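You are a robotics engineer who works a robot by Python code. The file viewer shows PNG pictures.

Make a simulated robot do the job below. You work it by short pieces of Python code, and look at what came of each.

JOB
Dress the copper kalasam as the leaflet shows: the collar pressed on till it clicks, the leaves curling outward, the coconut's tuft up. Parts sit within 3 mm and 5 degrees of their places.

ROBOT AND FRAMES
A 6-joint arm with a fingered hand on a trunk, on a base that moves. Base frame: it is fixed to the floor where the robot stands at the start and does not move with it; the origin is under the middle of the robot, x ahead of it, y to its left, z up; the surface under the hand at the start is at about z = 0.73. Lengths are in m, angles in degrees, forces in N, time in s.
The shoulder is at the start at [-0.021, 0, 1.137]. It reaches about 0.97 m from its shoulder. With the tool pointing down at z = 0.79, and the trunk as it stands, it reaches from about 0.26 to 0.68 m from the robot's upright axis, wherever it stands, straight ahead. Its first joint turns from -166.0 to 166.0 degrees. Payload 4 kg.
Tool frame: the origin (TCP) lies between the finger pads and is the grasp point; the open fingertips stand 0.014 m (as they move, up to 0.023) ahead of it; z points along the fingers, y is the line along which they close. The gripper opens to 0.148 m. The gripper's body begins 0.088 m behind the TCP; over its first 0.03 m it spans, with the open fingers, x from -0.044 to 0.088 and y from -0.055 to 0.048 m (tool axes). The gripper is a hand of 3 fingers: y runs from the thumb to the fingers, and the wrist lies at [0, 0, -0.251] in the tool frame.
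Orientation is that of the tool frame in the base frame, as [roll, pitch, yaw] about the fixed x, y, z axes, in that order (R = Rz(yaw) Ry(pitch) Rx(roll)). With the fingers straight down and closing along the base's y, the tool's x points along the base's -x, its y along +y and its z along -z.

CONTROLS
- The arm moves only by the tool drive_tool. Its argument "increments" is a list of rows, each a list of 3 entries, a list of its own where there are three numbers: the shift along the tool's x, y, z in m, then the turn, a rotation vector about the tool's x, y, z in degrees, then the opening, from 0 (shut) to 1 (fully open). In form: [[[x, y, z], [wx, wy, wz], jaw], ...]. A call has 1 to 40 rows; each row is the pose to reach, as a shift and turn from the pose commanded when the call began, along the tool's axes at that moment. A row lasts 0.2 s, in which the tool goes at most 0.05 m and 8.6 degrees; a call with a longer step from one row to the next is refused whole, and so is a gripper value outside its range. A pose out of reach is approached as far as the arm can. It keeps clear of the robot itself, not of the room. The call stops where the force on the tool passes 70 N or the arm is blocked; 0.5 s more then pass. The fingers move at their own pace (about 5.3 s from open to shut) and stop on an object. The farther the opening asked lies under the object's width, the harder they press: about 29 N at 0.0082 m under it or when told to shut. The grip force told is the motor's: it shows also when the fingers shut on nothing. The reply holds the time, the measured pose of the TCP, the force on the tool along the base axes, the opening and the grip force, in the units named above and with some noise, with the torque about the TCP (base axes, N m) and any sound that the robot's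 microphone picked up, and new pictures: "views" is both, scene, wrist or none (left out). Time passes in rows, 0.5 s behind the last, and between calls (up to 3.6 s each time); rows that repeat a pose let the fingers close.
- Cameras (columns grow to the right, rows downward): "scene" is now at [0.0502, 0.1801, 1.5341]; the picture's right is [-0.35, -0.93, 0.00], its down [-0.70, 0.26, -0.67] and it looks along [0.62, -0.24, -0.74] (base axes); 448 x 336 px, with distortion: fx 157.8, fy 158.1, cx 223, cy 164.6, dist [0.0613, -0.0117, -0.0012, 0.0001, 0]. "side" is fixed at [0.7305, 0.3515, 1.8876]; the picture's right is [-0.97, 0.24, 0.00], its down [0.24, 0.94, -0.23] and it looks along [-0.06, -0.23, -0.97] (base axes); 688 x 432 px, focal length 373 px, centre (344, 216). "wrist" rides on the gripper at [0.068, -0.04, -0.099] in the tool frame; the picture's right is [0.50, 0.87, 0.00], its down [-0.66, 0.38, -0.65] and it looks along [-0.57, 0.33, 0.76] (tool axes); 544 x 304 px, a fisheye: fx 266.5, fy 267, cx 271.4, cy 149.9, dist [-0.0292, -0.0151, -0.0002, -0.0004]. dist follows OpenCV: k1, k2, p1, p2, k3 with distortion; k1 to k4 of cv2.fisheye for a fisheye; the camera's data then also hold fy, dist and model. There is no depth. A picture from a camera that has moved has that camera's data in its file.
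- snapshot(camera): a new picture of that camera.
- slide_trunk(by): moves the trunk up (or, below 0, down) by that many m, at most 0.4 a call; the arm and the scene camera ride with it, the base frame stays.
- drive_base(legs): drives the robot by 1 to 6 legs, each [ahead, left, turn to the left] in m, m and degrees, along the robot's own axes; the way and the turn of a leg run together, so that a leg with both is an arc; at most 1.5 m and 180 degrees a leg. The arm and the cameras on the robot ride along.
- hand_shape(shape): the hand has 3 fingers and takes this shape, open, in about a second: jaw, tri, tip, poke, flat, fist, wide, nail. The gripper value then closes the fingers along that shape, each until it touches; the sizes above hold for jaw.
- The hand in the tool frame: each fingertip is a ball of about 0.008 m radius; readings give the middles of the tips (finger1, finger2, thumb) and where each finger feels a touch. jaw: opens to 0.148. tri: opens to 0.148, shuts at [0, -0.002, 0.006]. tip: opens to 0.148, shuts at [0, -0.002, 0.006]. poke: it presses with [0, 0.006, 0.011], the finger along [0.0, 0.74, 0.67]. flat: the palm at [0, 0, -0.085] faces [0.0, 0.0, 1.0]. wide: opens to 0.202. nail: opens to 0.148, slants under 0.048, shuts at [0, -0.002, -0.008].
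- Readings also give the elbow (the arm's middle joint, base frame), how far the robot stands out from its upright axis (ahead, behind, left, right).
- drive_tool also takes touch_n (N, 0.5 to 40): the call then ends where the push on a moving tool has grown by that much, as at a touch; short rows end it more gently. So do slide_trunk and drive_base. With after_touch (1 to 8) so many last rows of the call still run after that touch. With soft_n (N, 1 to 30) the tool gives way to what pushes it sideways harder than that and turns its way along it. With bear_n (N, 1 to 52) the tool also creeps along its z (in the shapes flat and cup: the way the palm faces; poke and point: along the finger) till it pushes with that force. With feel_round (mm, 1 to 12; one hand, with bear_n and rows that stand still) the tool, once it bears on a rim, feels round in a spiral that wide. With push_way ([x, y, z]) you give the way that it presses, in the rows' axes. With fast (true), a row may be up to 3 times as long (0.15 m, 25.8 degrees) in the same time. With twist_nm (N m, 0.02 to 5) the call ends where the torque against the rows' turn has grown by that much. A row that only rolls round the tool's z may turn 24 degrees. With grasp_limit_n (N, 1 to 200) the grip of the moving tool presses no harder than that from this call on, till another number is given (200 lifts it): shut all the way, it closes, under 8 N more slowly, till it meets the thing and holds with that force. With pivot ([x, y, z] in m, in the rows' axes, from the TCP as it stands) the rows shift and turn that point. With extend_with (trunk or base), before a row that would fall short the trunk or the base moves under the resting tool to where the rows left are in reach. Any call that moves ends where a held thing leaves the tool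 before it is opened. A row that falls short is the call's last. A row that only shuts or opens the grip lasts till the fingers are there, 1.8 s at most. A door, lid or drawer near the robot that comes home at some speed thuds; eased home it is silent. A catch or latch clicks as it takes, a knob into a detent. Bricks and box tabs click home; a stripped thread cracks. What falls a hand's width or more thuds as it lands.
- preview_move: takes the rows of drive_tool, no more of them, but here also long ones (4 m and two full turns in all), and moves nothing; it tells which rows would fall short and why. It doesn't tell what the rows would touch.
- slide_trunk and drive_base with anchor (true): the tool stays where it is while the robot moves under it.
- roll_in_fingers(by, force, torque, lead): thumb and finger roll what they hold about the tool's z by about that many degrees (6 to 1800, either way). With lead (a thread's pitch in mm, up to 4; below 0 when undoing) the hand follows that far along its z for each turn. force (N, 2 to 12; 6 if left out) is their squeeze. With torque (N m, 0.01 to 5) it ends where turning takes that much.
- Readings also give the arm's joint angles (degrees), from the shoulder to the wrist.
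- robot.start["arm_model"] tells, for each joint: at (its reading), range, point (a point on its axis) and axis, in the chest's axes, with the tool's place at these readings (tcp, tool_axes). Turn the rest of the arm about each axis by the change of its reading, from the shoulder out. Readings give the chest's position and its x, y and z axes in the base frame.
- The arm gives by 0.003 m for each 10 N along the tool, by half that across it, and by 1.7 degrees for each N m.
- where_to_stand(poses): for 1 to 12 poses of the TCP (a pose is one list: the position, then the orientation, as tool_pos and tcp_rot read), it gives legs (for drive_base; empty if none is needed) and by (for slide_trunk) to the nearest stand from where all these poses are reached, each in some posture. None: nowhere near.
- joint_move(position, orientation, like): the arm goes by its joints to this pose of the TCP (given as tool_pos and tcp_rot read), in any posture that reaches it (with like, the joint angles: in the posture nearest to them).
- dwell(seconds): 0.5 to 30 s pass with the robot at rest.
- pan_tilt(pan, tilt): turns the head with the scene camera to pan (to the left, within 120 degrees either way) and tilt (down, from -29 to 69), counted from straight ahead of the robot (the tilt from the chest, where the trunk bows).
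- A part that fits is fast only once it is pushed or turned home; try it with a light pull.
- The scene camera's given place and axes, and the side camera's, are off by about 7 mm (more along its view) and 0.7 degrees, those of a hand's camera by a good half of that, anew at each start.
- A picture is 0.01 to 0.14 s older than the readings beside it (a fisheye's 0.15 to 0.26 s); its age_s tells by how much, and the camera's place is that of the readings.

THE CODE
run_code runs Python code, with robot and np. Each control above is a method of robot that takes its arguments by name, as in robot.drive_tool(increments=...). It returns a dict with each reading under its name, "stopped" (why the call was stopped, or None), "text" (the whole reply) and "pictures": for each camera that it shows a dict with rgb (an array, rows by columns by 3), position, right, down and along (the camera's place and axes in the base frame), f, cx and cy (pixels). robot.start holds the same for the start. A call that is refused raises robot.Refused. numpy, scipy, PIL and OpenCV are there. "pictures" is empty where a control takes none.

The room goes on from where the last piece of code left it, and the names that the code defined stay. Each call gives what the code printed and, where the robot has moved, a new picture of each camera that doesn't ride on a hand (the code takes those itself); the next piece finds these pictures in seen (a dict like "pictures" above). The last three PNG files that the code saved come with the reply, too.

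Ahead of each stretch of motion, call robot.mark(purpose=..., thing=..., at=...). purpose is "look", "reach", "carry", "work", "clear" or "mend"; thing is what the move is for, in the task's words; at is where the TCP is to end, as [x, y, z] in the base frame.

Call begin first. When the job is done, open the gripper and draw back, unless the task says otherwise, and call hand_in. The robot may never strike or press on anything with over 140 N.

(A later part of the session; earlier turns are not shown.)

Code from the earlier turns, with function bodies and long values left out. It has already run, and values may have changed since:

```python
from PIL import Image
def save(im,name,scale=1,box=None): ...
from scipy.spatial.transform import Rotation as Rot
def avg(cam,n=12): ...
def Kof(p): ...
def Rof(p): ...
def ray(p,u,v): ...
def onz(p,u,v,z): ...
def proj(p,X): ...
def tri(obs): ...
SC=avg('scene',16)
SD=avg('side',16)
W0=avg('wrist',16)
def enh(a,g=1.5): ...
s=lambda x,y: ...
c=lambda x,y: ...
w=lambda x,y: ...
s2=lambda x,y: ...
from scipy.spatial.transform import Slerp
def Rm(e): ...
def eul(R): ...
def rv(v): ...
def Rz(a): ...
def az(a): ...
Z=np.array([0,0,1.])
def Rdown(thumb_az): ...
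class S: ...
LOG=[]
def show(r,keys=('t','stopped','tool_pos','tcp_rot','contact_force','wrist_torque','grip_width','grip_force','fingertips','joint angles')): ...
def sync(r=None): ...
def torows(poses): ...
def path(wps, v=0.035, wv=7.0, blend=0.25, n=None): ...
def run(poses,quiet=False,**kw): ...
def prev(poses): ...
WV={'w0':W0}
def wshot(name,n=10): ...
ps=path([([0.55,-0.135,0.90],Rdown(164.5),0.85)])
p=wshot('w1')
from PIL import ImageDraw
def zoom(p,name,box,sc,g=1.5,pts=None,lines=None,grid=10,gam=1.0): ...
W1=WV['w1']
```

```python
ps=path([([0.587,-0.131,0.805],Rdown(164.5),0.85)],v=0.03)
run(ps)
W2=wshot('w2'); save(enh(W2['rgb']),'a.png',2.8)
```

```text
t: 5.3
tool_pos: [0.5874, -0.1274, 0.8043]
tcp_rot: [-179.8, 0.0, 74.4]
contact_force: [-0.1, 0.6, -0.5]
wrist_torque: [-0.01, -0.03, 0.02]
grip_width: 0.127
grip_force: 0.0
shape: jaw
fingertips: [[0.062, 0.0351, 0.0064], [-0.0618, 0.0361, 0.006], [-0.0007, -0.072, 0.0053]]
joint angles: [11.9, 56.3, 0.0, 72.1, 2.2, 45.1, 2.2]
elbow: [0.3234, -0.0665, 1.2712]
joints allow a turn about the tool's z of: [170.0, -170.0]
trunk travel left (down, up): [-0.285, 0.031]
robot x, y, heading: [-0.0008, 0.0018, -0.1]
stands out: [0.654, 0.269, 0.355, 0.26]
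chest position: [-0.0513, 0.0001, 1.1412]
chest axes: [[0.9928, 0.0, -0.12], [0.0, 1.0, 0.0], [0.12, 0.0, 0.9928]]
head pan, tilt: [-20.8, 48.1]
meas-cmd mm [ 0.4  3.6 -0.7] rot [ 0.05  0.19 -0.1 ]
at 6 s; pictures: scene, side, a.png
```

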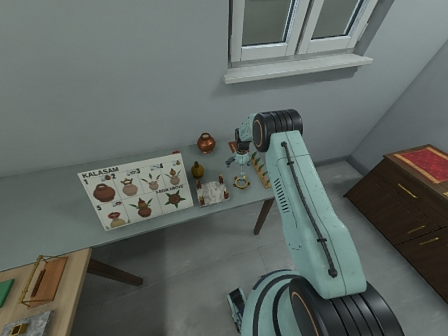

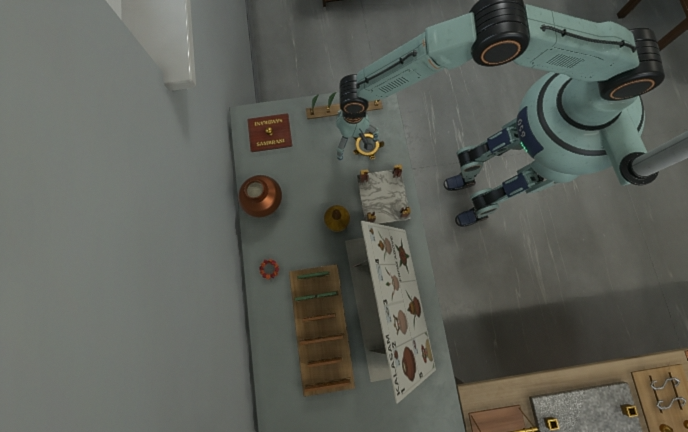

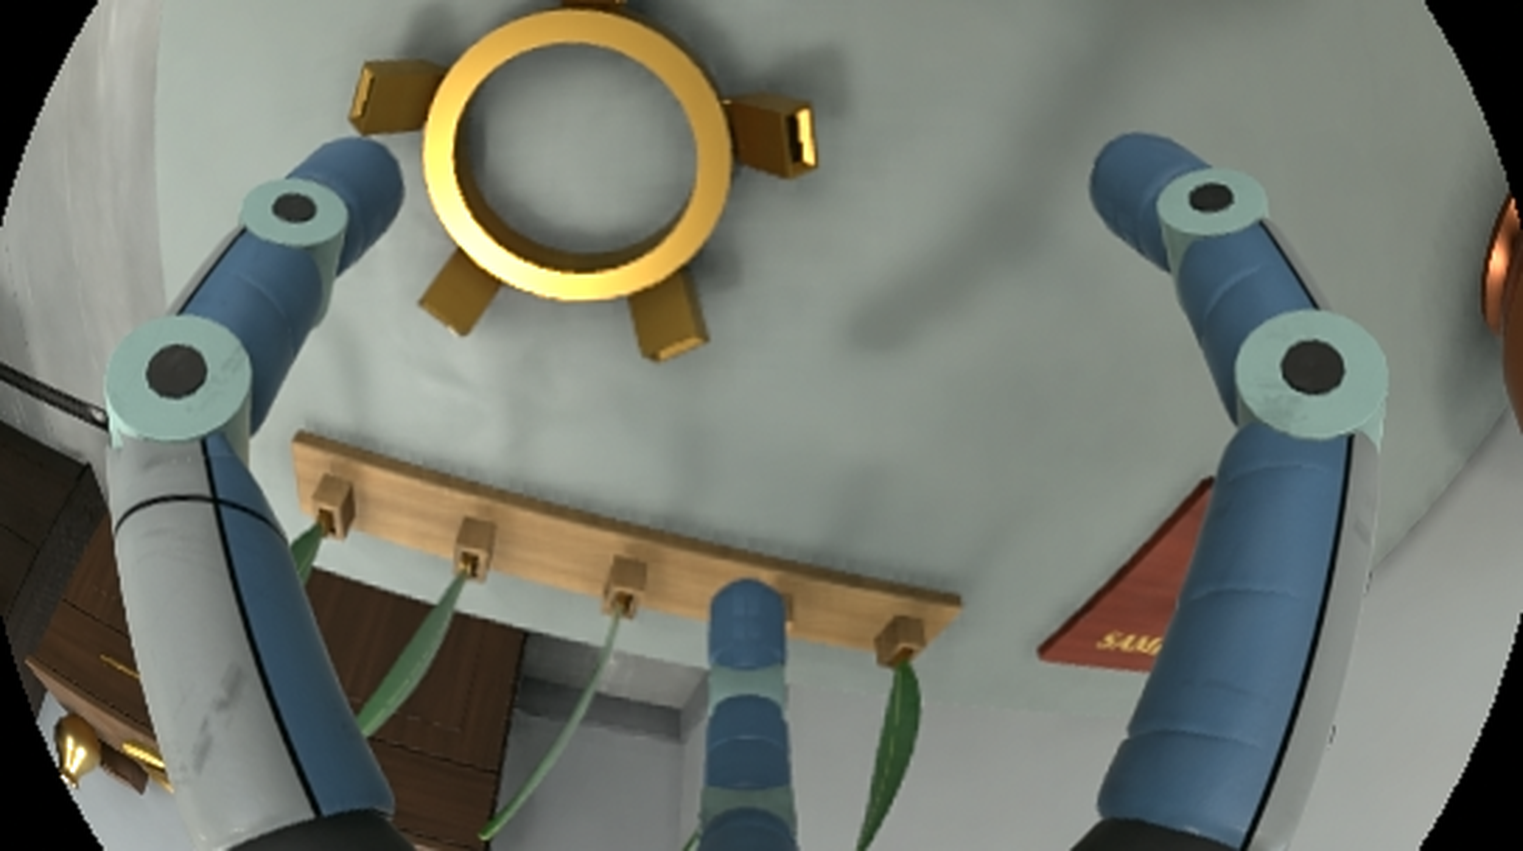

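```python
SD2=avg('side',12)
a=np.hstack([enh(SD['rgb'])[70:310,220:440],enh(SD2['rgb'])[70:310,220:440]])
save(a,'a.png',3.4)
zoom(W2,'b.png',(115,0,305,140),8)
zoom(W2,'c.png',(95,140,355,304),6)
print(S.r.keys())
```

```text
dict_keys(['stopped', 'text', 't', 'tool_pos', 'tcp_rot', 'contact_force', 'wrist_torque', 'grip_width', 'grip_force', 'shape', 'fingertips', 'joint angles', 'elbow', "joints allow a turn about the tool's z of", 'trunk travel left (down, up)', 'robot x, y, heading', 'stands out', 'chest position', 'chest axes', 'head pan, tilt', 'pictures'])
at 6 s; pictures: a.png, b.png, c.png
```

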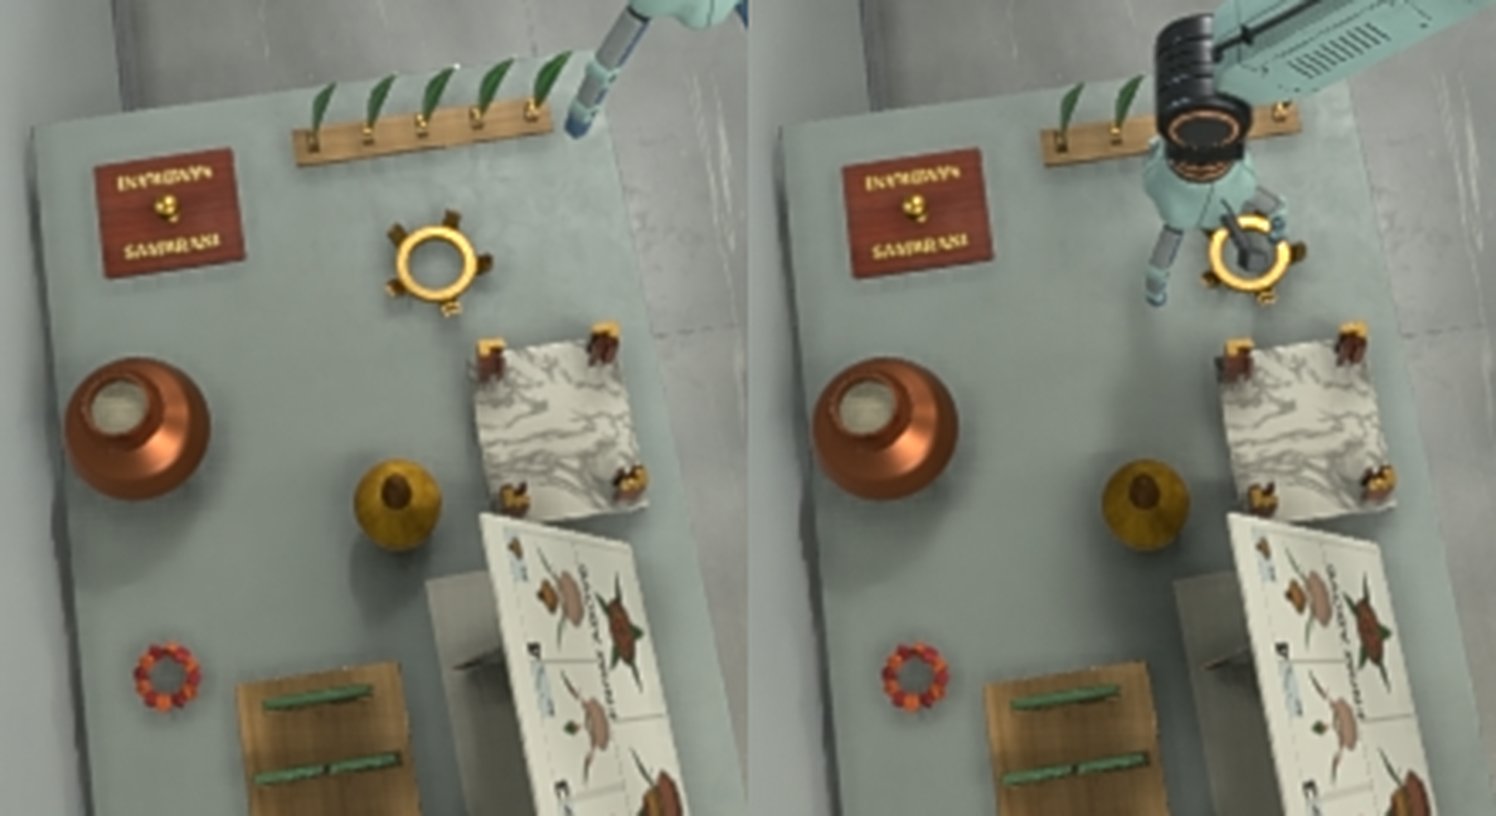

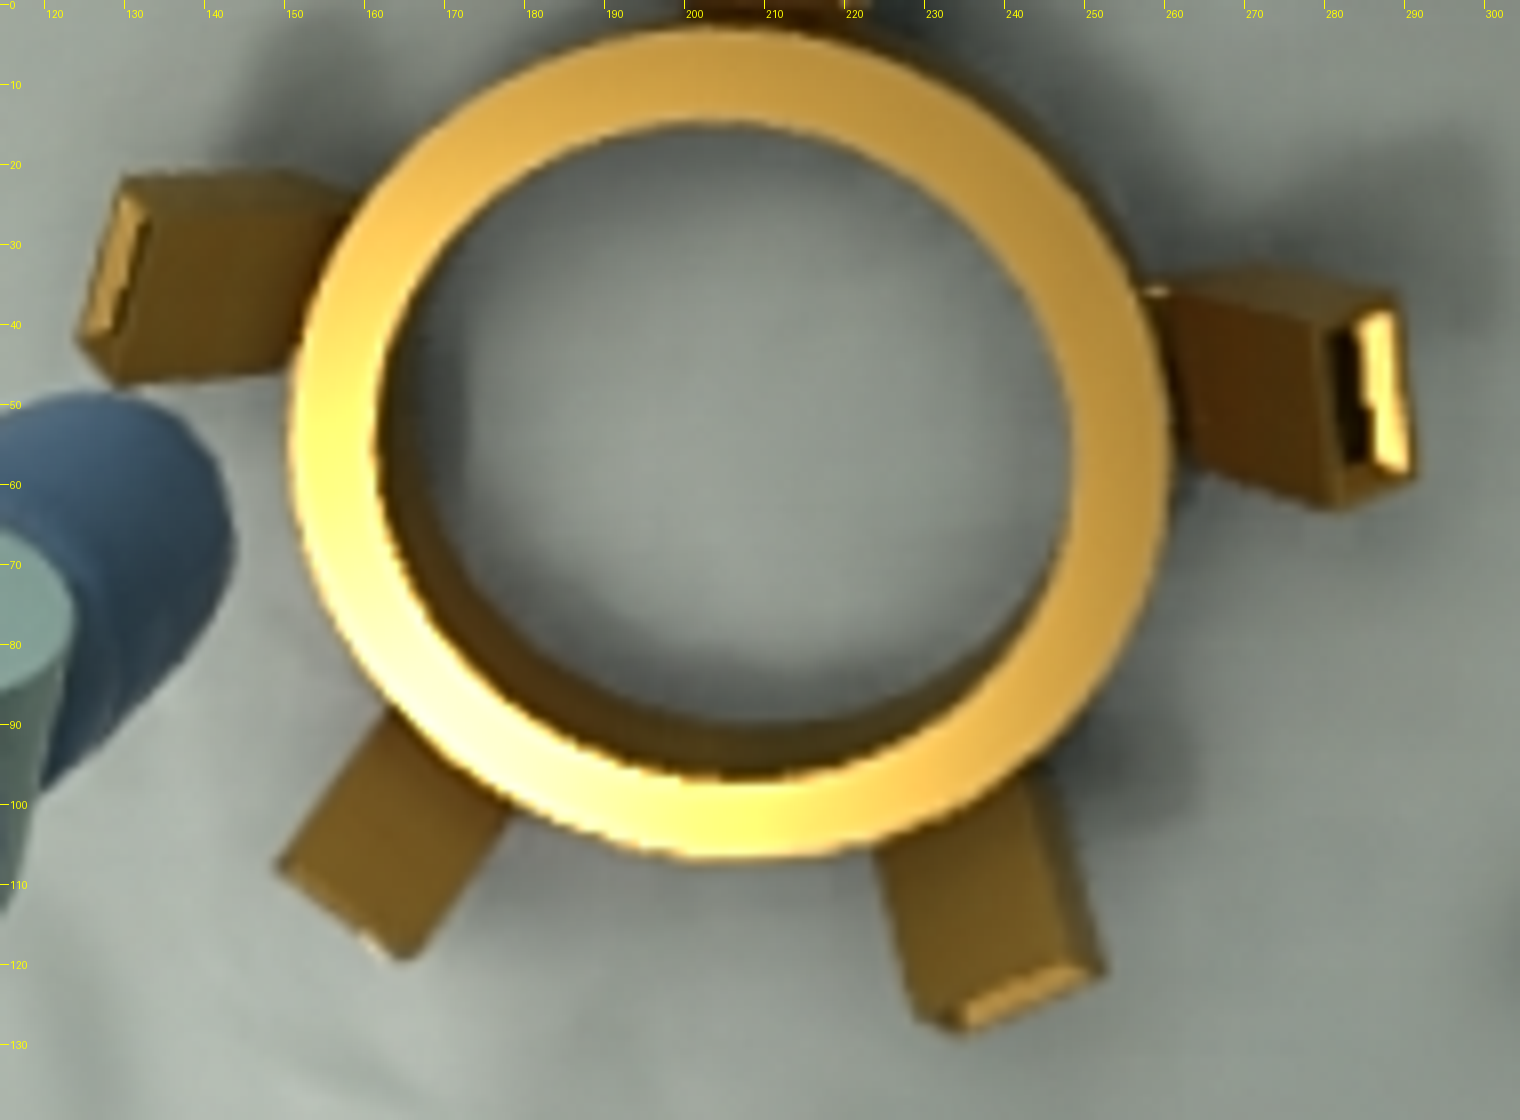

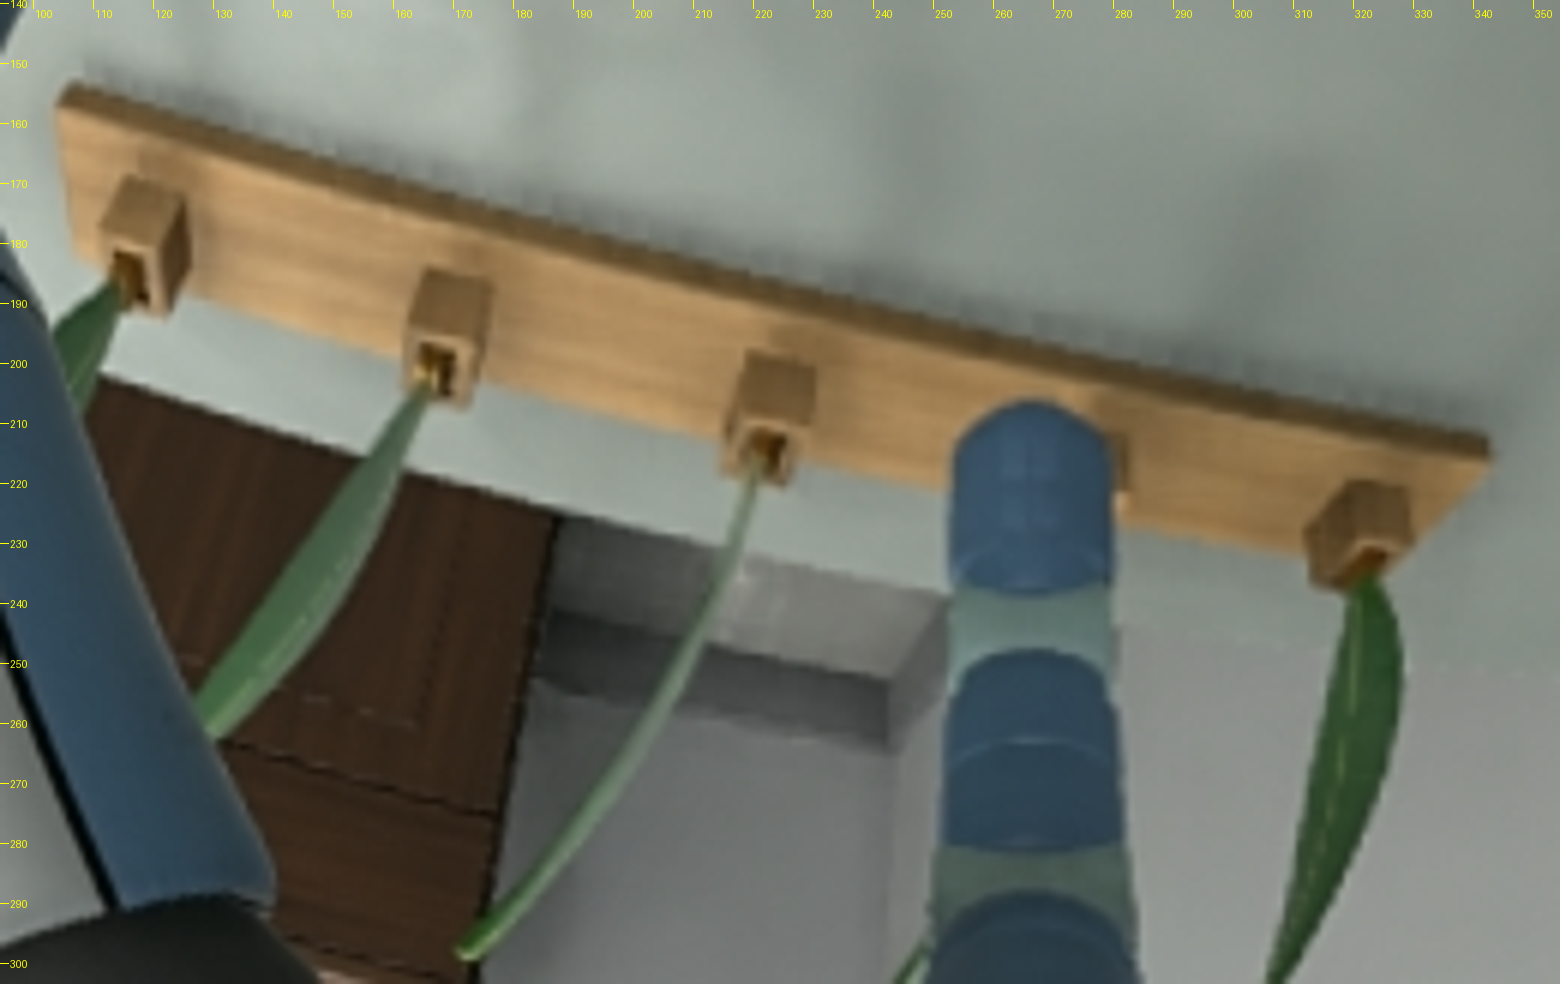

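```python
from scipy.optimize import least_squares
from scipy.ndimage import map_coordinates, gaussian_filter
for k,p in WV.items():
    Rt=Rm(p['r']['tcp_rot']); print(k,Rt.T@(p['position']-p['r']['tool_pos']), (Rt.T@Rof(p)).T.round(4).tolist())
def tipsw(p): return np.array(p['r']['fingertips'])@Rm(p['r']['tcp_rot']).T+p['r']['tool_pos']
def sph_outline(p,C,rad,n=40,a0=0,a1=360):
    d=C-p['position'];D=np.linalg.norm(d);d=d/D
    e1=np.cross(p['down'],d);e1/=np.linalg.norm(e1);e2=np.cross(d,e1)
    t=np.radians(np.linspace(a0,a1,n)); rr=rad*np.sqrt(1-rad**2/D**2)
    return C-d*rad**2/D+rr*(np.outer(np.cos(t),e1)+np.outer(np.sin(t),e2))
def montage(ims,name,cols=3):
    w_=max(i.width for i in ims);h_=max(i.height for i in ims);rows=-(-len(ims)//cols)
    M=Image.new('RGB',(w_*cols,h_*rows))
    for k,i in enumerate(ims): M.paste(i,(k%cols*w_,k//cols*h_))
    M.save(name)
ims=[]
for p in (W0,W1):
    for T in tipsw(p):
        u,v=proj(p,T)[0].astype(int)
        ims.append(zoom(p,None,(u-30,v-30,u+30,v+30),8,lines=[sph_outline(p,T,0.008)]))
montage(ims,'a.png')
zoom(W0,'b.png',(100,100,170,180),12)
montage([zoom(W1,None,(365,110,445,200),9),zoom(W2,None,(360,160,440,250),9)],'c.png',2)
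```

```text
w0 [ 0.0678 -0.0385 -0.0988] [[0.4982, 0.8672, -0.0022], [-0.6575, 0.376, -0.653], [-0.5654, 0.3266, 0.7574]]
w1 [ 0.0696 -0.0394 -0.099 ] [[0.5006, 0.8656, -0.0007], [-0.6555, 0.3785, -0.6534], [-0.5653, 0.3276, 0.757]]
w2 [ 0.067  -0.0401 -0.0993] [[0.5017, 0.865, -0.003], [-0.6556, 0.3779, -0.6537], [-0.5644, 0.33, 0.7567]]
at 6 s; pictures: a.png, b.png, c.png
```

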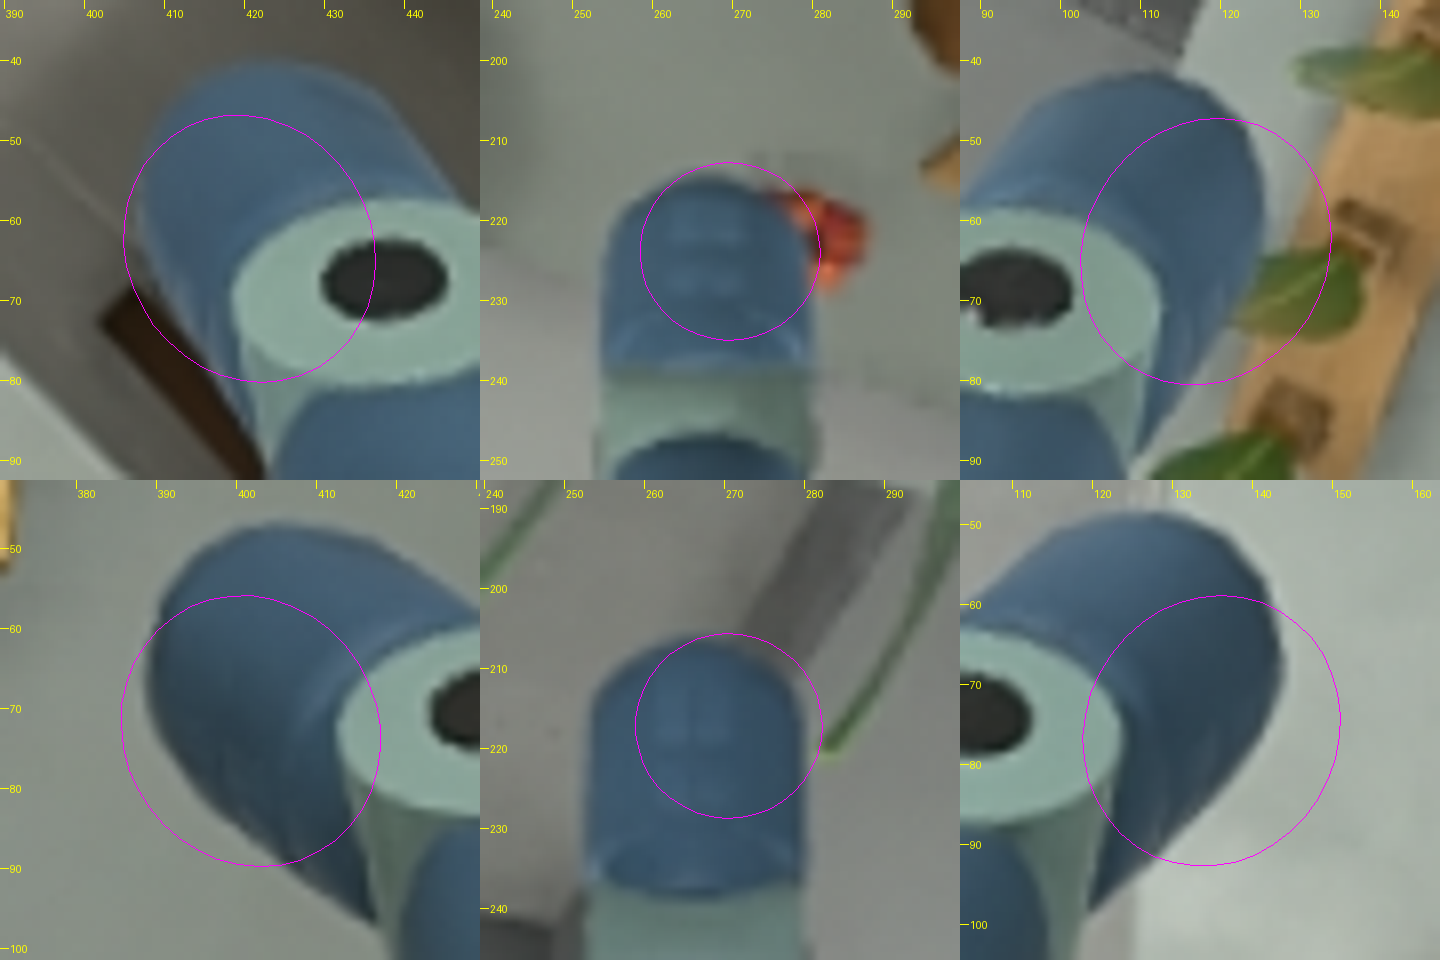

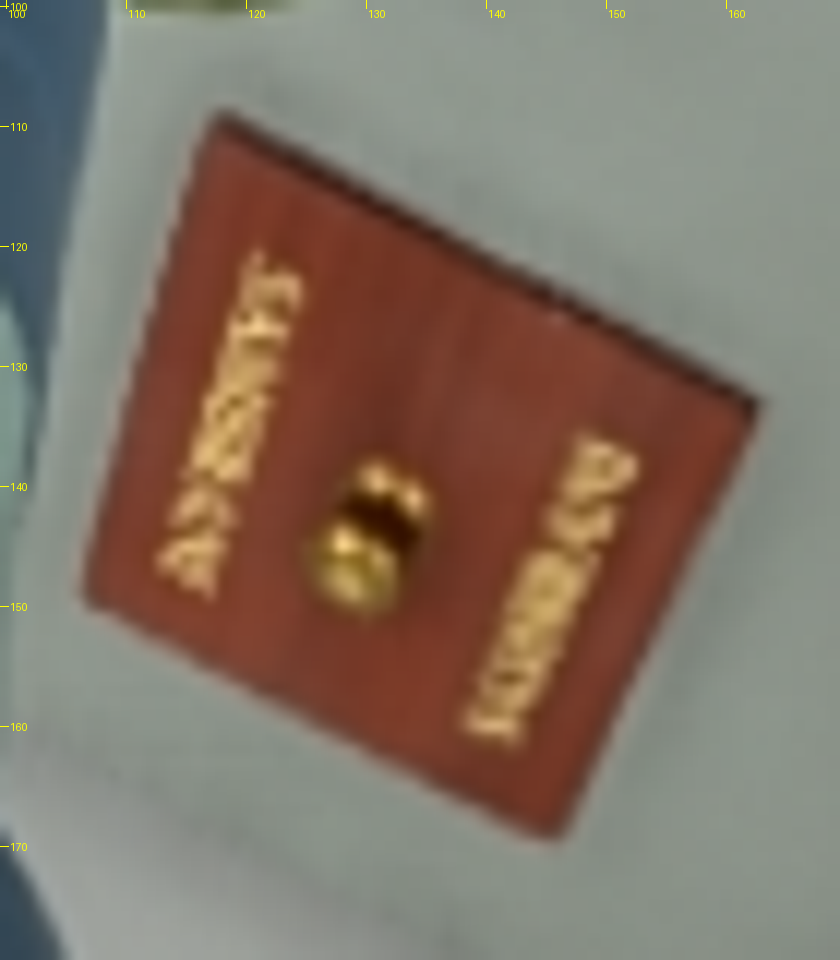

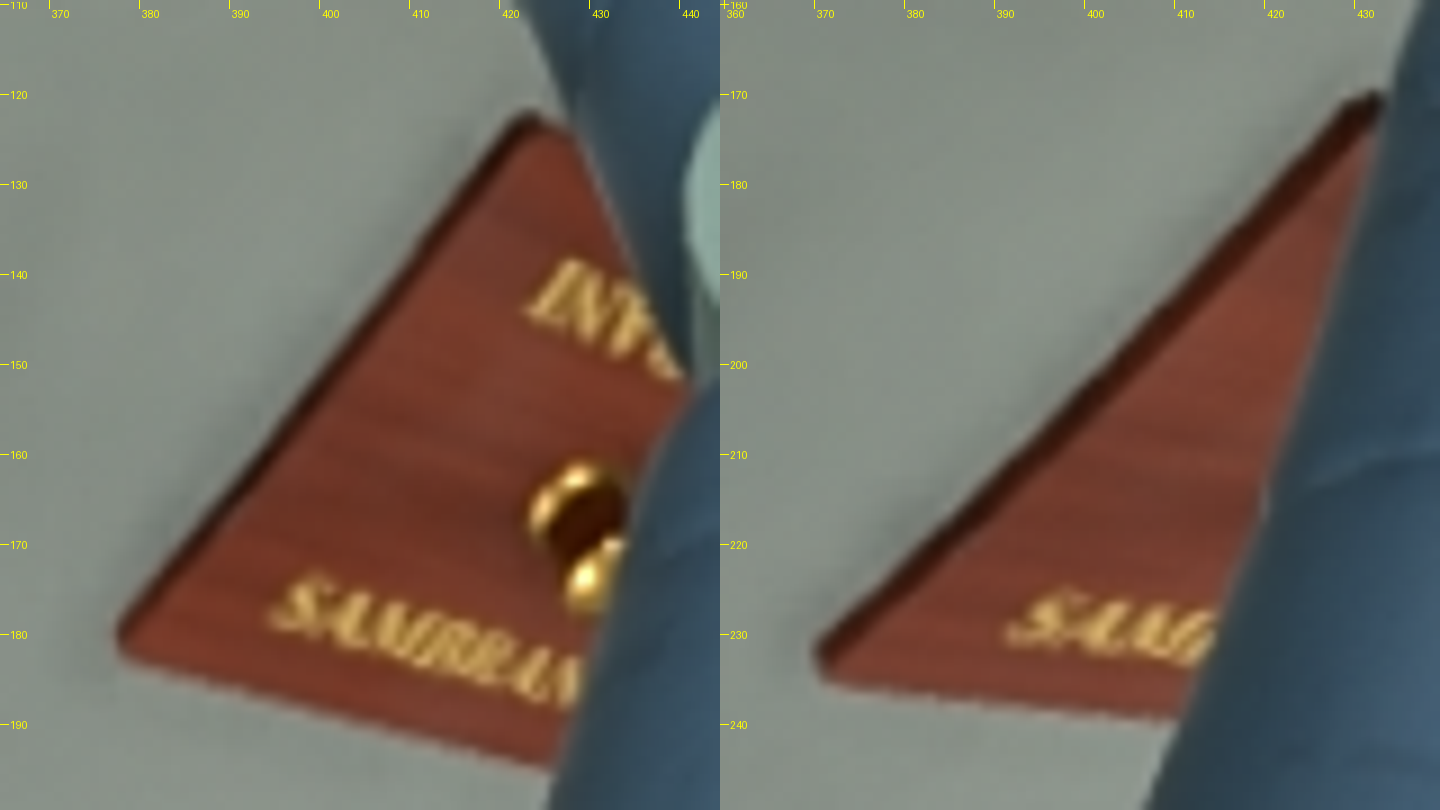

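```python
T0=np.array([0.0684,-0.0395,-0.099])
_al=np.array([-0.866025*0.6527,0.5*0.6527,0.7576]);_al/=np.linalg.norm(_al);_r=np.array([.5,.866025,0]);RC0=np.array([_r,np.cross(_al,_r),_al]).T
def orth(R): return Rot.from_matrix(R).as_matrix()
def toolpose(p):
    p=p.get('raw',p); R=orth(Rof(p))@RC0.T; return p['position']-R@T0,R
CAL={'wrist':np.zeros(6),'side':np.zeros(6),'scene':np.zeros(6)}
def camtype(p): return {'fisheye':'wrist','radial':'scene'}.get(p.get('model'),'side')
def fix(p,d=None):
    raw=p.get('raw',p); d=CAL[camtype(raw)] if d is None else d
    R=orth(Rof(raw)); q=dict(raw); q['raw']=raw; q['position']=raw['position']+R@d[:3]*1e-3
    R2=R@rv(d[3:]); q['right'],q['down'],q['along']=R2.T; return q
VIEW=dict(w0=W0,w1=W1,w2=W2,sd=SD,sc=SC)
OBS={
'A':dict(w2=(103.7,156.8),w1=(165.5,105.7),sd=s2(1056,398)[1:],sc=(185+968/12-.5,125+762/12-.5)),
'B':dict(w2=(343.7,216.2),w1=(356.3,159.5),w0=(136,95),sd=s2(147,522)[1:],sc=(185+763/12-.5,125+400/12-.5)),
'C':dict(w2=(107.2,182),w1=(162.3,131.1)),
't3':dict(w2=(172.3,297.8),w1=(229.2,209.3),w0=(129.8,41),sd=s2(712,175)[1:]),
't4':dict(w1=(173,195.7),w0=(144.4,7.3),sd=s2(915,143)[1:],sc=(185+1004/12-.5,125+550/12-.5)),
't5':dict(w1=(120,179.8),sd=s2(1120,115)[1:],sc=(185+1054/12-.5,125+643/12-.5)),
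't1':dict(w1=(329.8,229),w0=(110,99.3),sd=s2(286,230)[1:]),
'h4a':dict(w2=(165.7,183.8),w1=(217.2,127.9)),
'h4b':dict(w2=(176.5,186.2),w1=(226,130)),
'h3a':dict(w2=(219.3,197.8),w1=(260.3,139.5),w0=(155,36.5)),
'h3b':dict(w2=(230.3,200),w1=(269.5,142)),
'lid1':dict(w0=(163.3,134.3),w1=(424,123.5),w2=(433,173),sd=s(290,304)[1:],sc=c(986,209)[1:]),
'lid2':dict(w0=(117,109.7),w1=(377.7,182.6),w2=(370.7,235.5),sd=s(273,175)[1:],sc=c(1077,187)[1:]),
'lid3':dict(w0=(146.2,170),sd=s(124,327)[1:],sc=c(950,134)[1:]),
'lid4':dict(w0=(106,149.6),sd=s(111,195)[1:]),
'tab':dict(w1=(125,143.2),sc=(185+1186/12-.5,125+825/12-.5)),
'col':dict(w0=(215.2,78.2),w1=(317.5,44.2),sd=s2(640,866)[1:],sc=(185+634/12-.5,125+593/12-.5)),
'tuft':dict(w0=(298.7,200),sd=(230+1062/10-.5,165+462/10-.5),sc=(185+130/12-.5,125+440/12-.5)),
}
SYM=[((294/2.8-.5,208/2.8-.5),(1211/2.8-.5,197.5/2.8-.5)),((176/2.8-.5,370.5/2.8-.5),(1312/2.8-.5,366.5/2.8-.5))]
def toolcam(d):
    q=dict(W0); q.pop('raw',None); q['position']=T0; q['right'],q['down'],q['along']=RC0.T; return fix(q,d)
def BA(verbose=True):
    names=list(OBS); X0=np.array([tri([(fix(VIEW[k]),*uv) for k,uv in OBS[n].items()])[0] for n in names])
    def res(x):
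        cal=dict(wrist=x[:6],side=x[6:12],scene=x[12:18]); X=x[18:].reshape(-1,3)*1e-3
        V={k:fix(p,cal[camtype(p)]) for k,p in VIEW.items()}; r=[]
        for n,Xi in zip(names,X):
            for k,uv in OBS[n].items(): r+=list((proj(V[k],Xi)[0]-uv)/0.45)
        tc=toolcam(x[:6])
        for (ul,vl),(ur,vr) in SYM:
            M=np.eye(3)-2*np.outer(_r,_r); d1=ray(tc,ul,vl);d2=M@ray(tc,ur,vr);o1=tc['position'];o2=M@o1
            D=0.11 if vl<100 else 0.08
            e=(o1+d1*D)-o2; e=e-d2*(e@d2); r+=list(e/D*266/0.7)
        r.append((proj(tc,[-0.0708,0.0409,0.006])[0,0]-266.7)/0.5); r.append((proj(tc,[-0.062,0.0358,0.006])[0,0]-266.4)/0.5)
        r+=list(x[:6]/[2.5,2.5,4,.4,.4,.4])+list(x[6:12]/[5,5,8,.6,.6,.6])+list(x[12:18]/[5,5,8,.6,.6,.6])
        I=names.index
        for a,b in [('A','B'),('A','C'),('lid1','lid2'),('lid1','lid3'),('lid1','lid4'),('A','h3a'),('A','h4a'),('A','h4b')]: r.append((X[I(a),2]-X[I(b),2])/0.0005)
        return np.array(r)
    o=least_squares(res,np.r_[CAL['wrist'],CAL['side'],CAL['scene'],X0.ravel()*1e3],loss='soft_l1')
    x=o.x; sd_=np.sqrt(np.diag(np.linalg.inv(o.jac.T@o.jac)))
    CAL.update(wrist=x[:6],side=x[6:12],scene=x[12:18]); print(CAL,sd_[:6],'rms',np.sqrt(np.mean(o.fun**2)),np.abs(o.fun).max())
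    X=dict(zip(names,x[18:].reshape(-1,3)*1e-3))
    if verbose:
        for n in names: print(n,X[n],{k:np.round(proj(fix(VIEW[k]),X[n])[0]-uv,1).tolist() for k,uv in OBS[n].items()})
    return X
XP=BA()
for k in ('w0','w1','w2'): print(toolpose(WV[k])[0],eul(toolpose(WV[k])[1]))
```

```text
{'wrist': array([ 2.0111,  1.7226,  3.803 , -0.2456,  0.3701,  0.1197]), 'side': array([ 2.3699,  2.8291, -1.9351, -0.4254, -0.2078,  0.2706]), 'scene': array([ 1.1273, -0.6626,  5.7263, -0.1956,  0.1566,  0.1953])} [0.2528 2.5976 3.0011 0.148  0.0903 0.0824] rms 0.7858099153615785 7.3968907108893704
A [ 0.4524 -0.2379  0.7418] {'w2': [-0.2, -0.1], 'w1': [-0.1, 0.1], 'sd': [-0.7, -0.0], 'sc': [-0.6, -0.4]}
B [ 0.7068 -0.2625  0.7417] {'w2': [0.2, 0.1], 'w1': [-0.1, 0.1], 'w0': [0.1, -0.2], 'sd': [0.1, 0.3], 'sc': [0.3, -0.2]}
C [ 0.4485 -0.2768  0.7417] {'w2': [-0.0, 0.1], 'w1': [-0.0, -0.1]}
t3 [ 0.5461 -0.2672  0.8472] {'w2': [-0.1, -0.1], 'w1': [-0.1, -0.1], 'w0': [-0.1, 0.3], 'sd': [-0.4, -0.2]}
t4 [ 0.4916 -0.2619  0.8478] {'w1': [0.1, 0.1], 'w0': [0.1, -0.1], 'sd': [0.0, -0.0], 'sc': [0.1, -0.1]}
t5 [ 0.4373 -0.255   0.8486] {'w1': [0.1, 0.0], 'sd': [0.4, 0.2], 'sc': [0.4, -0.3]}
t1 [ 0.6549 -0.2777  0.8479] {'w1': [0.0, -0.1], 'w0': [-0.2, 0.1], 'sd': [0.3, -0.0]}
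h4a [ 0.5186 -0.2562  0.7418] {'w2': [-0.1, -0.2], 'w1': [0.1, 0.2]}
h4b [ 0.5296 -0.2566  0.7418] {'w2': [-0.1, -0.1], 'w1': [0.2, 0.1]}
h3a [ 0.5728 -0.261   0.7419] {'w2': [0.1, -0.3], 'w1': [-0.0, 0.2], 'w0': [0.0, -0.2]}
h3b [ 0.5839 -0.2608  0.7429] {'w2': [0.3, 0.2], 'w1': [-0.4, -0.2]}
lid1 [ 0.7761 -0.1796  0.7409] {'w0': [-0.1, -0.2], 'w1': [-0.1, -0.1], 'w2': [0.2, 0.1], 'sd': [0.1, -0.1], 'sc': [-0.4, -0.1]}
lid2 [ 0.7655 -0.2987  0.7409] {'w0': [0.1, 0.3], 'w1': [-0.0, -0.2], 'w2': [-0.0, 0.0], 'sd': [-0.2, -0.4], 'sc': [0.1, 0.3]}
lid3 [ 0.9134 -0.1933  0.7409] {'w0': [-0.0, 0.1], 'sd': [0.0, -0.1], 'sc': [0.1, 0.2]}
lid4 [ 0.9022 -0.3128  0.741 ] {'w0': [0.1, -0.2], 'sd': [-0.2, 0.0]}
tab [ 0.3846 -0.3215  0.7317] {'w1': [0.0, 0.1], 'sc': [-0.2, 0.3]}
col [ 0.599  -0.1272  0.7455] {'w0': [0.2, -0.0], 'w1': [0.0, 0.2], 'sd': [0.1, 0.1], 'sc': [-0.2, 0.3]}
tuft [0.6937 0.1018 0.8594] {'w0': [-0.1, 0.1], 'sd': [0.1, 0.2], 'sc': [0.3, 0.0]}
[ 0.4423 -0.1088  1.0754] [179.9825  -0.047  179.9751]
[ 0.5497 -0.1334  0.8993] [179.9351  -0.0752  74.3423]
[ 0.5869 -0.1286  0.8047] [-179.9897   -0.0189   74.5125]
at 6 s; pictures: none, as the robot has not moved
```

```python
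def px(box,sc,x,y): return (box[0]+x/sc-.5,box[1]+y/sc-.5)
def circ(C,r,a0=0,a1=360,n=48,R=np.eye(3)):
    t=np.radians(np.linspace(a0,a1,n)); return np.array(C)+(np.c_[r*np.cos(t),r*np.sin(t),0*t])@R.T
def sockframe(g,k):
    r=az(72*k);t=np.cross(Z,r);al=np.radians(g['al']);a=np.sin(al)*r+np.cos(al)*Z;n=np.cos(al)*r-np.sin(al)*Z
    return (g['rm']*r+g['zm']*Z)*1e-3,a,t,n   # mouth centre (from ring top centre), axis, tangent, outward normal
def sockpt(g,k,it,in_,slot=False,depth=0):
    m,a,t,n=sockframe(g,k)
    return m+1e-3*(it*t*(g['st'] if slot else g['wt'])+in_*n*(g['sn'] if slot else g['wn'])-a*depth)
def edge_find(p,uv,nrm,rng=2.5,sig=0.6,minmag=2.0):
    raw=p.get('raw',p)
    if 'sm' not in raw: raw['sm']=gaussian_filter(raw['rgb'],(sig,sig,0))
    im=raw['sm']; ts=np.arange(-rng-.5,rng+.51,0.25)
    Q=uv[:,None,:]+ts[None,:,None]*nrm[:,None,:]
    V=np.stack([map_coordinates(im[...,c_],[Q[...,1],Q[...,0]],order=3,mode='nearest') for c_ in range(3)],-1)
    V=V@np.array([[.3,.59,.11],[.25,-.21,-.04],[-.085,-.165,.25]]).T
    G=np.linalg.norm(V[:,4:]-V[:,:-4],axis=-1); tt=ts[2:-2]; i=G.argmax(1); ar=np.arange(len(i))
    ok=(i>0)&(i<len(tt)-1)&(G.max(1)>minmag)&(uv[:,0]>2)&(uv[:,1]>2)&(uv[:,0]<im.shape[1]-3)&(uv[:,1]<im.shape[0]-3)
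    i=np.clip(i,1,len(tt)-2); a,b,c_=G[ar,i-1],G[ar,i],G[ar,i+1]; off=tt[i]+0.25*np.clip(0.5*(a-c_)/np.minimum(a-2*b+c_,-1e-9),-1,1)
    return uv+off[:,None]*nrm,ok
def edgefit(model,x0,rngs=(4,2.5,1.5,1.5),extra=None,verbose=True,minmag=2.0):
    # model(x)-> list of (picture, [curves Nx3])
    x=np.array(x0,float)
    def allp(x): return [proj(p,np.vstack(cs)) for p,cs in model(x)]
    for rng in rngs:
        data=[]
        for p,cs in model(x):
            U=[proj(p,c_) for c_ in cs]; Tn=np.vstack([np.gradient(u,axis=0) for u in U]); U=np.vstack(U)
            N=np.c_[-Tn[:,1],Tn[:,0]];N/=np.linalg.norm(N,axis=1)[:,None]+1e-12
            E,ok=edge_find(p,U,N,rng,minmag=minmag)
            m=p.get('raw',p).get('mask')
            if m is not None: ok&=~m[np.clip(U[:,1].round().astype(int),0,m.shape[0]-1),np.clip(U[:,0].round().astype(int),0,m.shape[1]-1)]
            data.append((E,N,ok))
        def res(x):
            r=[(((u-E)*N).sum(1))[ok]/0.4 for u,(E,N,ok) in zip(allp(x),data)]
            if extra: r.append(np.array(extra(x)))
            return np.concatenate(r)
        o=least_squares(res,x,loss='cauchy',diff_step=None,x_scale=1.0); x=o.x
    sd_=np.sqrt(np.diag(np.linalg.pinv(o.jac.T@o.jac)))
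    if verbose: print('fit',x.round(2),'sd',sd_.round(2),'n',[int(d[2].sum()) for d in data],'med px',round(np.median(np.abs(o.fun))*.4,2))
    return x
b2=((115,0),8);b1=((260,0),12);b0=((175,45),16)
# k: 0->164.5, 1->-123.5, 2->-51.5, 3->20.5, 4->92.5
CO=[('w2',3,1,-1,px(*b2,1312,322)),('w2',3,-1,-1,px(*b2,1338,512)),('w2',3,1,1,px(*b2,1396,292)),('w2',3,-1,1,px(*b2,1418,482)),
('w2',0,-1,1,px(*b2,122,178)),('w2',0,1,1,px(*b2,75,340)),('w2',0,1,-1,px(*b2,120,390)),
('w2',2,-1,-1,px(*b2,918,1018)),('w2',2,-1,1,px(*b2,958,1040)),('w2',2,1,1,px(*b2,1107,972)),
('w2',1,-1,-1,px(*b2,274,866)),('w2',1,1,-1,px(*b2,402,964)),
('w1',0,-1,1,px(*b1,178,146)),('w1',0,1,1,px(*b1,74,305)),('w1',0,1,-1,px(*b1,158,355)),
('w1',3,1,1,px(*b1,1356,468)),('w1',3,-1,1,px(*b1,1348,632)),('w1',3,-1,-1,px(*b1,1288,660)),
('w1',2,-1,-1,px(*b1,815,1102)),('w1',2,1,-1,px(*b1,985,1052)),('w1',2,-1,1,px(*b1,826,1135)),('w1',2,1,1,px(*b1,990,1080)),
('w1',1,-1,1,px(*b1,146,900)),('w1',1,1,1,px(*b1,264,1012)),('w1',1,1,-1,px(*b1,320,1000)),
('w0',0,0,0,px(*b0,945,258)),('w0',1,0,0,px(*b0,383,200)),
('w0',-1,0,0,(215.2,78.2)),('w1',-1,0,0,(317.5,44.2)),('w2',-1,0,0,(205,56))]
V={k:fix(WV[k]) for k in WV}
def cpose(x,v): return (np.array([x[3],x[4],x[2]])*1e-3,Rz(x[6])) if v=='w2' else (x[:3]*1e-3,Rz(x[5]))
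def gof(x): return dict(zip(['rm','zm','al','wt','wn','Ro','Ri','h'],x[7:]),st=5,sn=2)
def cres(x):
    g=gof(x);r=[]
    for v,k,it,in_,uv in CO:
        C,R=cpose(x,v); X=C if k<0 else C+R@sockpt(g,k,it,in_); r+=list((proj(V[v],X)[0]-uv)/0.6)
    return np.array(r)
o=least_squares(cres,[599,-127,745.5,538,-122,164.5,164.5,50,12,40,8,4.5,38,30,8],loss='soft_l1');print(o.x,np.abs(o.fun).max())
def seg(a,b,n=6,m=0.12): return a+np.linspace(m,1-m,n)[:,None]*(b-a)
def collar_curves(p,C,R,g,ks=range(5),bottom=True,full=False):
    o_=R.T@(p['position']-C); ca=np.degrees(np.arctan2(o_[1],o_[0])); cs=[circ([0,0,0],g['Ro']*1e-3,n=80),circ([0,0,0],g['Ri']*1e-3,n=70)]
    if bottom: cs.append(circ([0,0,-g['h']*1e-3],g['Ri']*1e-3,ca+135,ca+225,16))
    for k in ks:
        m,a,t,n=sockframe(g,k); P_=lambda i,j,d=0: sockpt(g,k,i,j,depth=d)
        vis=lambda nn,pt:(o_-pt)@nn>0
        top=vis(a,m); ft={i:vis(i*t,P_(i,0)) for i in(1,-1)}; fn={j:vis(j*n,P_(0,j)) for j in (1,-1)}
        for i in (1,-1):
            if top!=ft[i] or (full and top): cs.append(seg(P_(i,1),P_(i,-1),4,0 if full else .2))
            if top!=fn[i] or (full and top): cs.append(seg(P_(1,i),P_(-1,i),7,0 if full else .12))
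            for j in (1,-1):
                if ft[i]!=fn[j]: cs.append(seg(P_(i,j),P_(i,j,16),7,0 if full else .12))
    return [C+c_@R.T for c_ in cs]
mod=lambda x:[(V[v],collar_curves(V[v],*cpose(x,v),gof(x))) for v in ('w0','w1','w2')]
xc=edgefit(mod,o.x,extra=lambda x:cres(x)*.5); G=gof(xc);print(G)
for v,bx,sc_,nm in (('w0',(175,45,255,115),12,'a.png'),('w1',(260,0,380,100),10,'b.png'),('w2',(115,0,305,140),8,'c.png')):
    zoom(V[v],nm,bx,sc_,lines=collar_curves(V[v],*cpose(xc,v),G,full=True))
```

```text
[ 599.8491 -127.6173  741.8134  544.2653 -123.1925  164.2271  166.1734
   51.5599   11.543    41.0954    7.5418    4.1664   38.       30.
    8.    ] 3.2172614901647023
fit [ 600.11 -128.04  744.67  544.18 -123.59  164.33  166.12   51.72    7.71
   37.4     7.68    4.3    36.67   29.14   10.64] sd [0.08 0.06 0.21 0.05 0.09 0.07 0.05 0.14 0.14 0.98 0.05 0.11 0.05 0.04
 0.19] n [280, 264, 266] med px 0.13
{'rm': np.float64(51.722209290290934), 'zm': np.float64(7.708348989892779), 'al': np.float64(37.39651903373678), 'wt': np.float64(7.678423214767841), 'wn': np.float64(4.299854316798776), 'Ro': np.float64(36.6668017385966), 'Ri': np.float64(29.14248757607679), 'h': np.float64(10.637436007845613), 'st': 5, 'sn': 2}
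at 6 s; pictures: a.png, b.png, c.png
```

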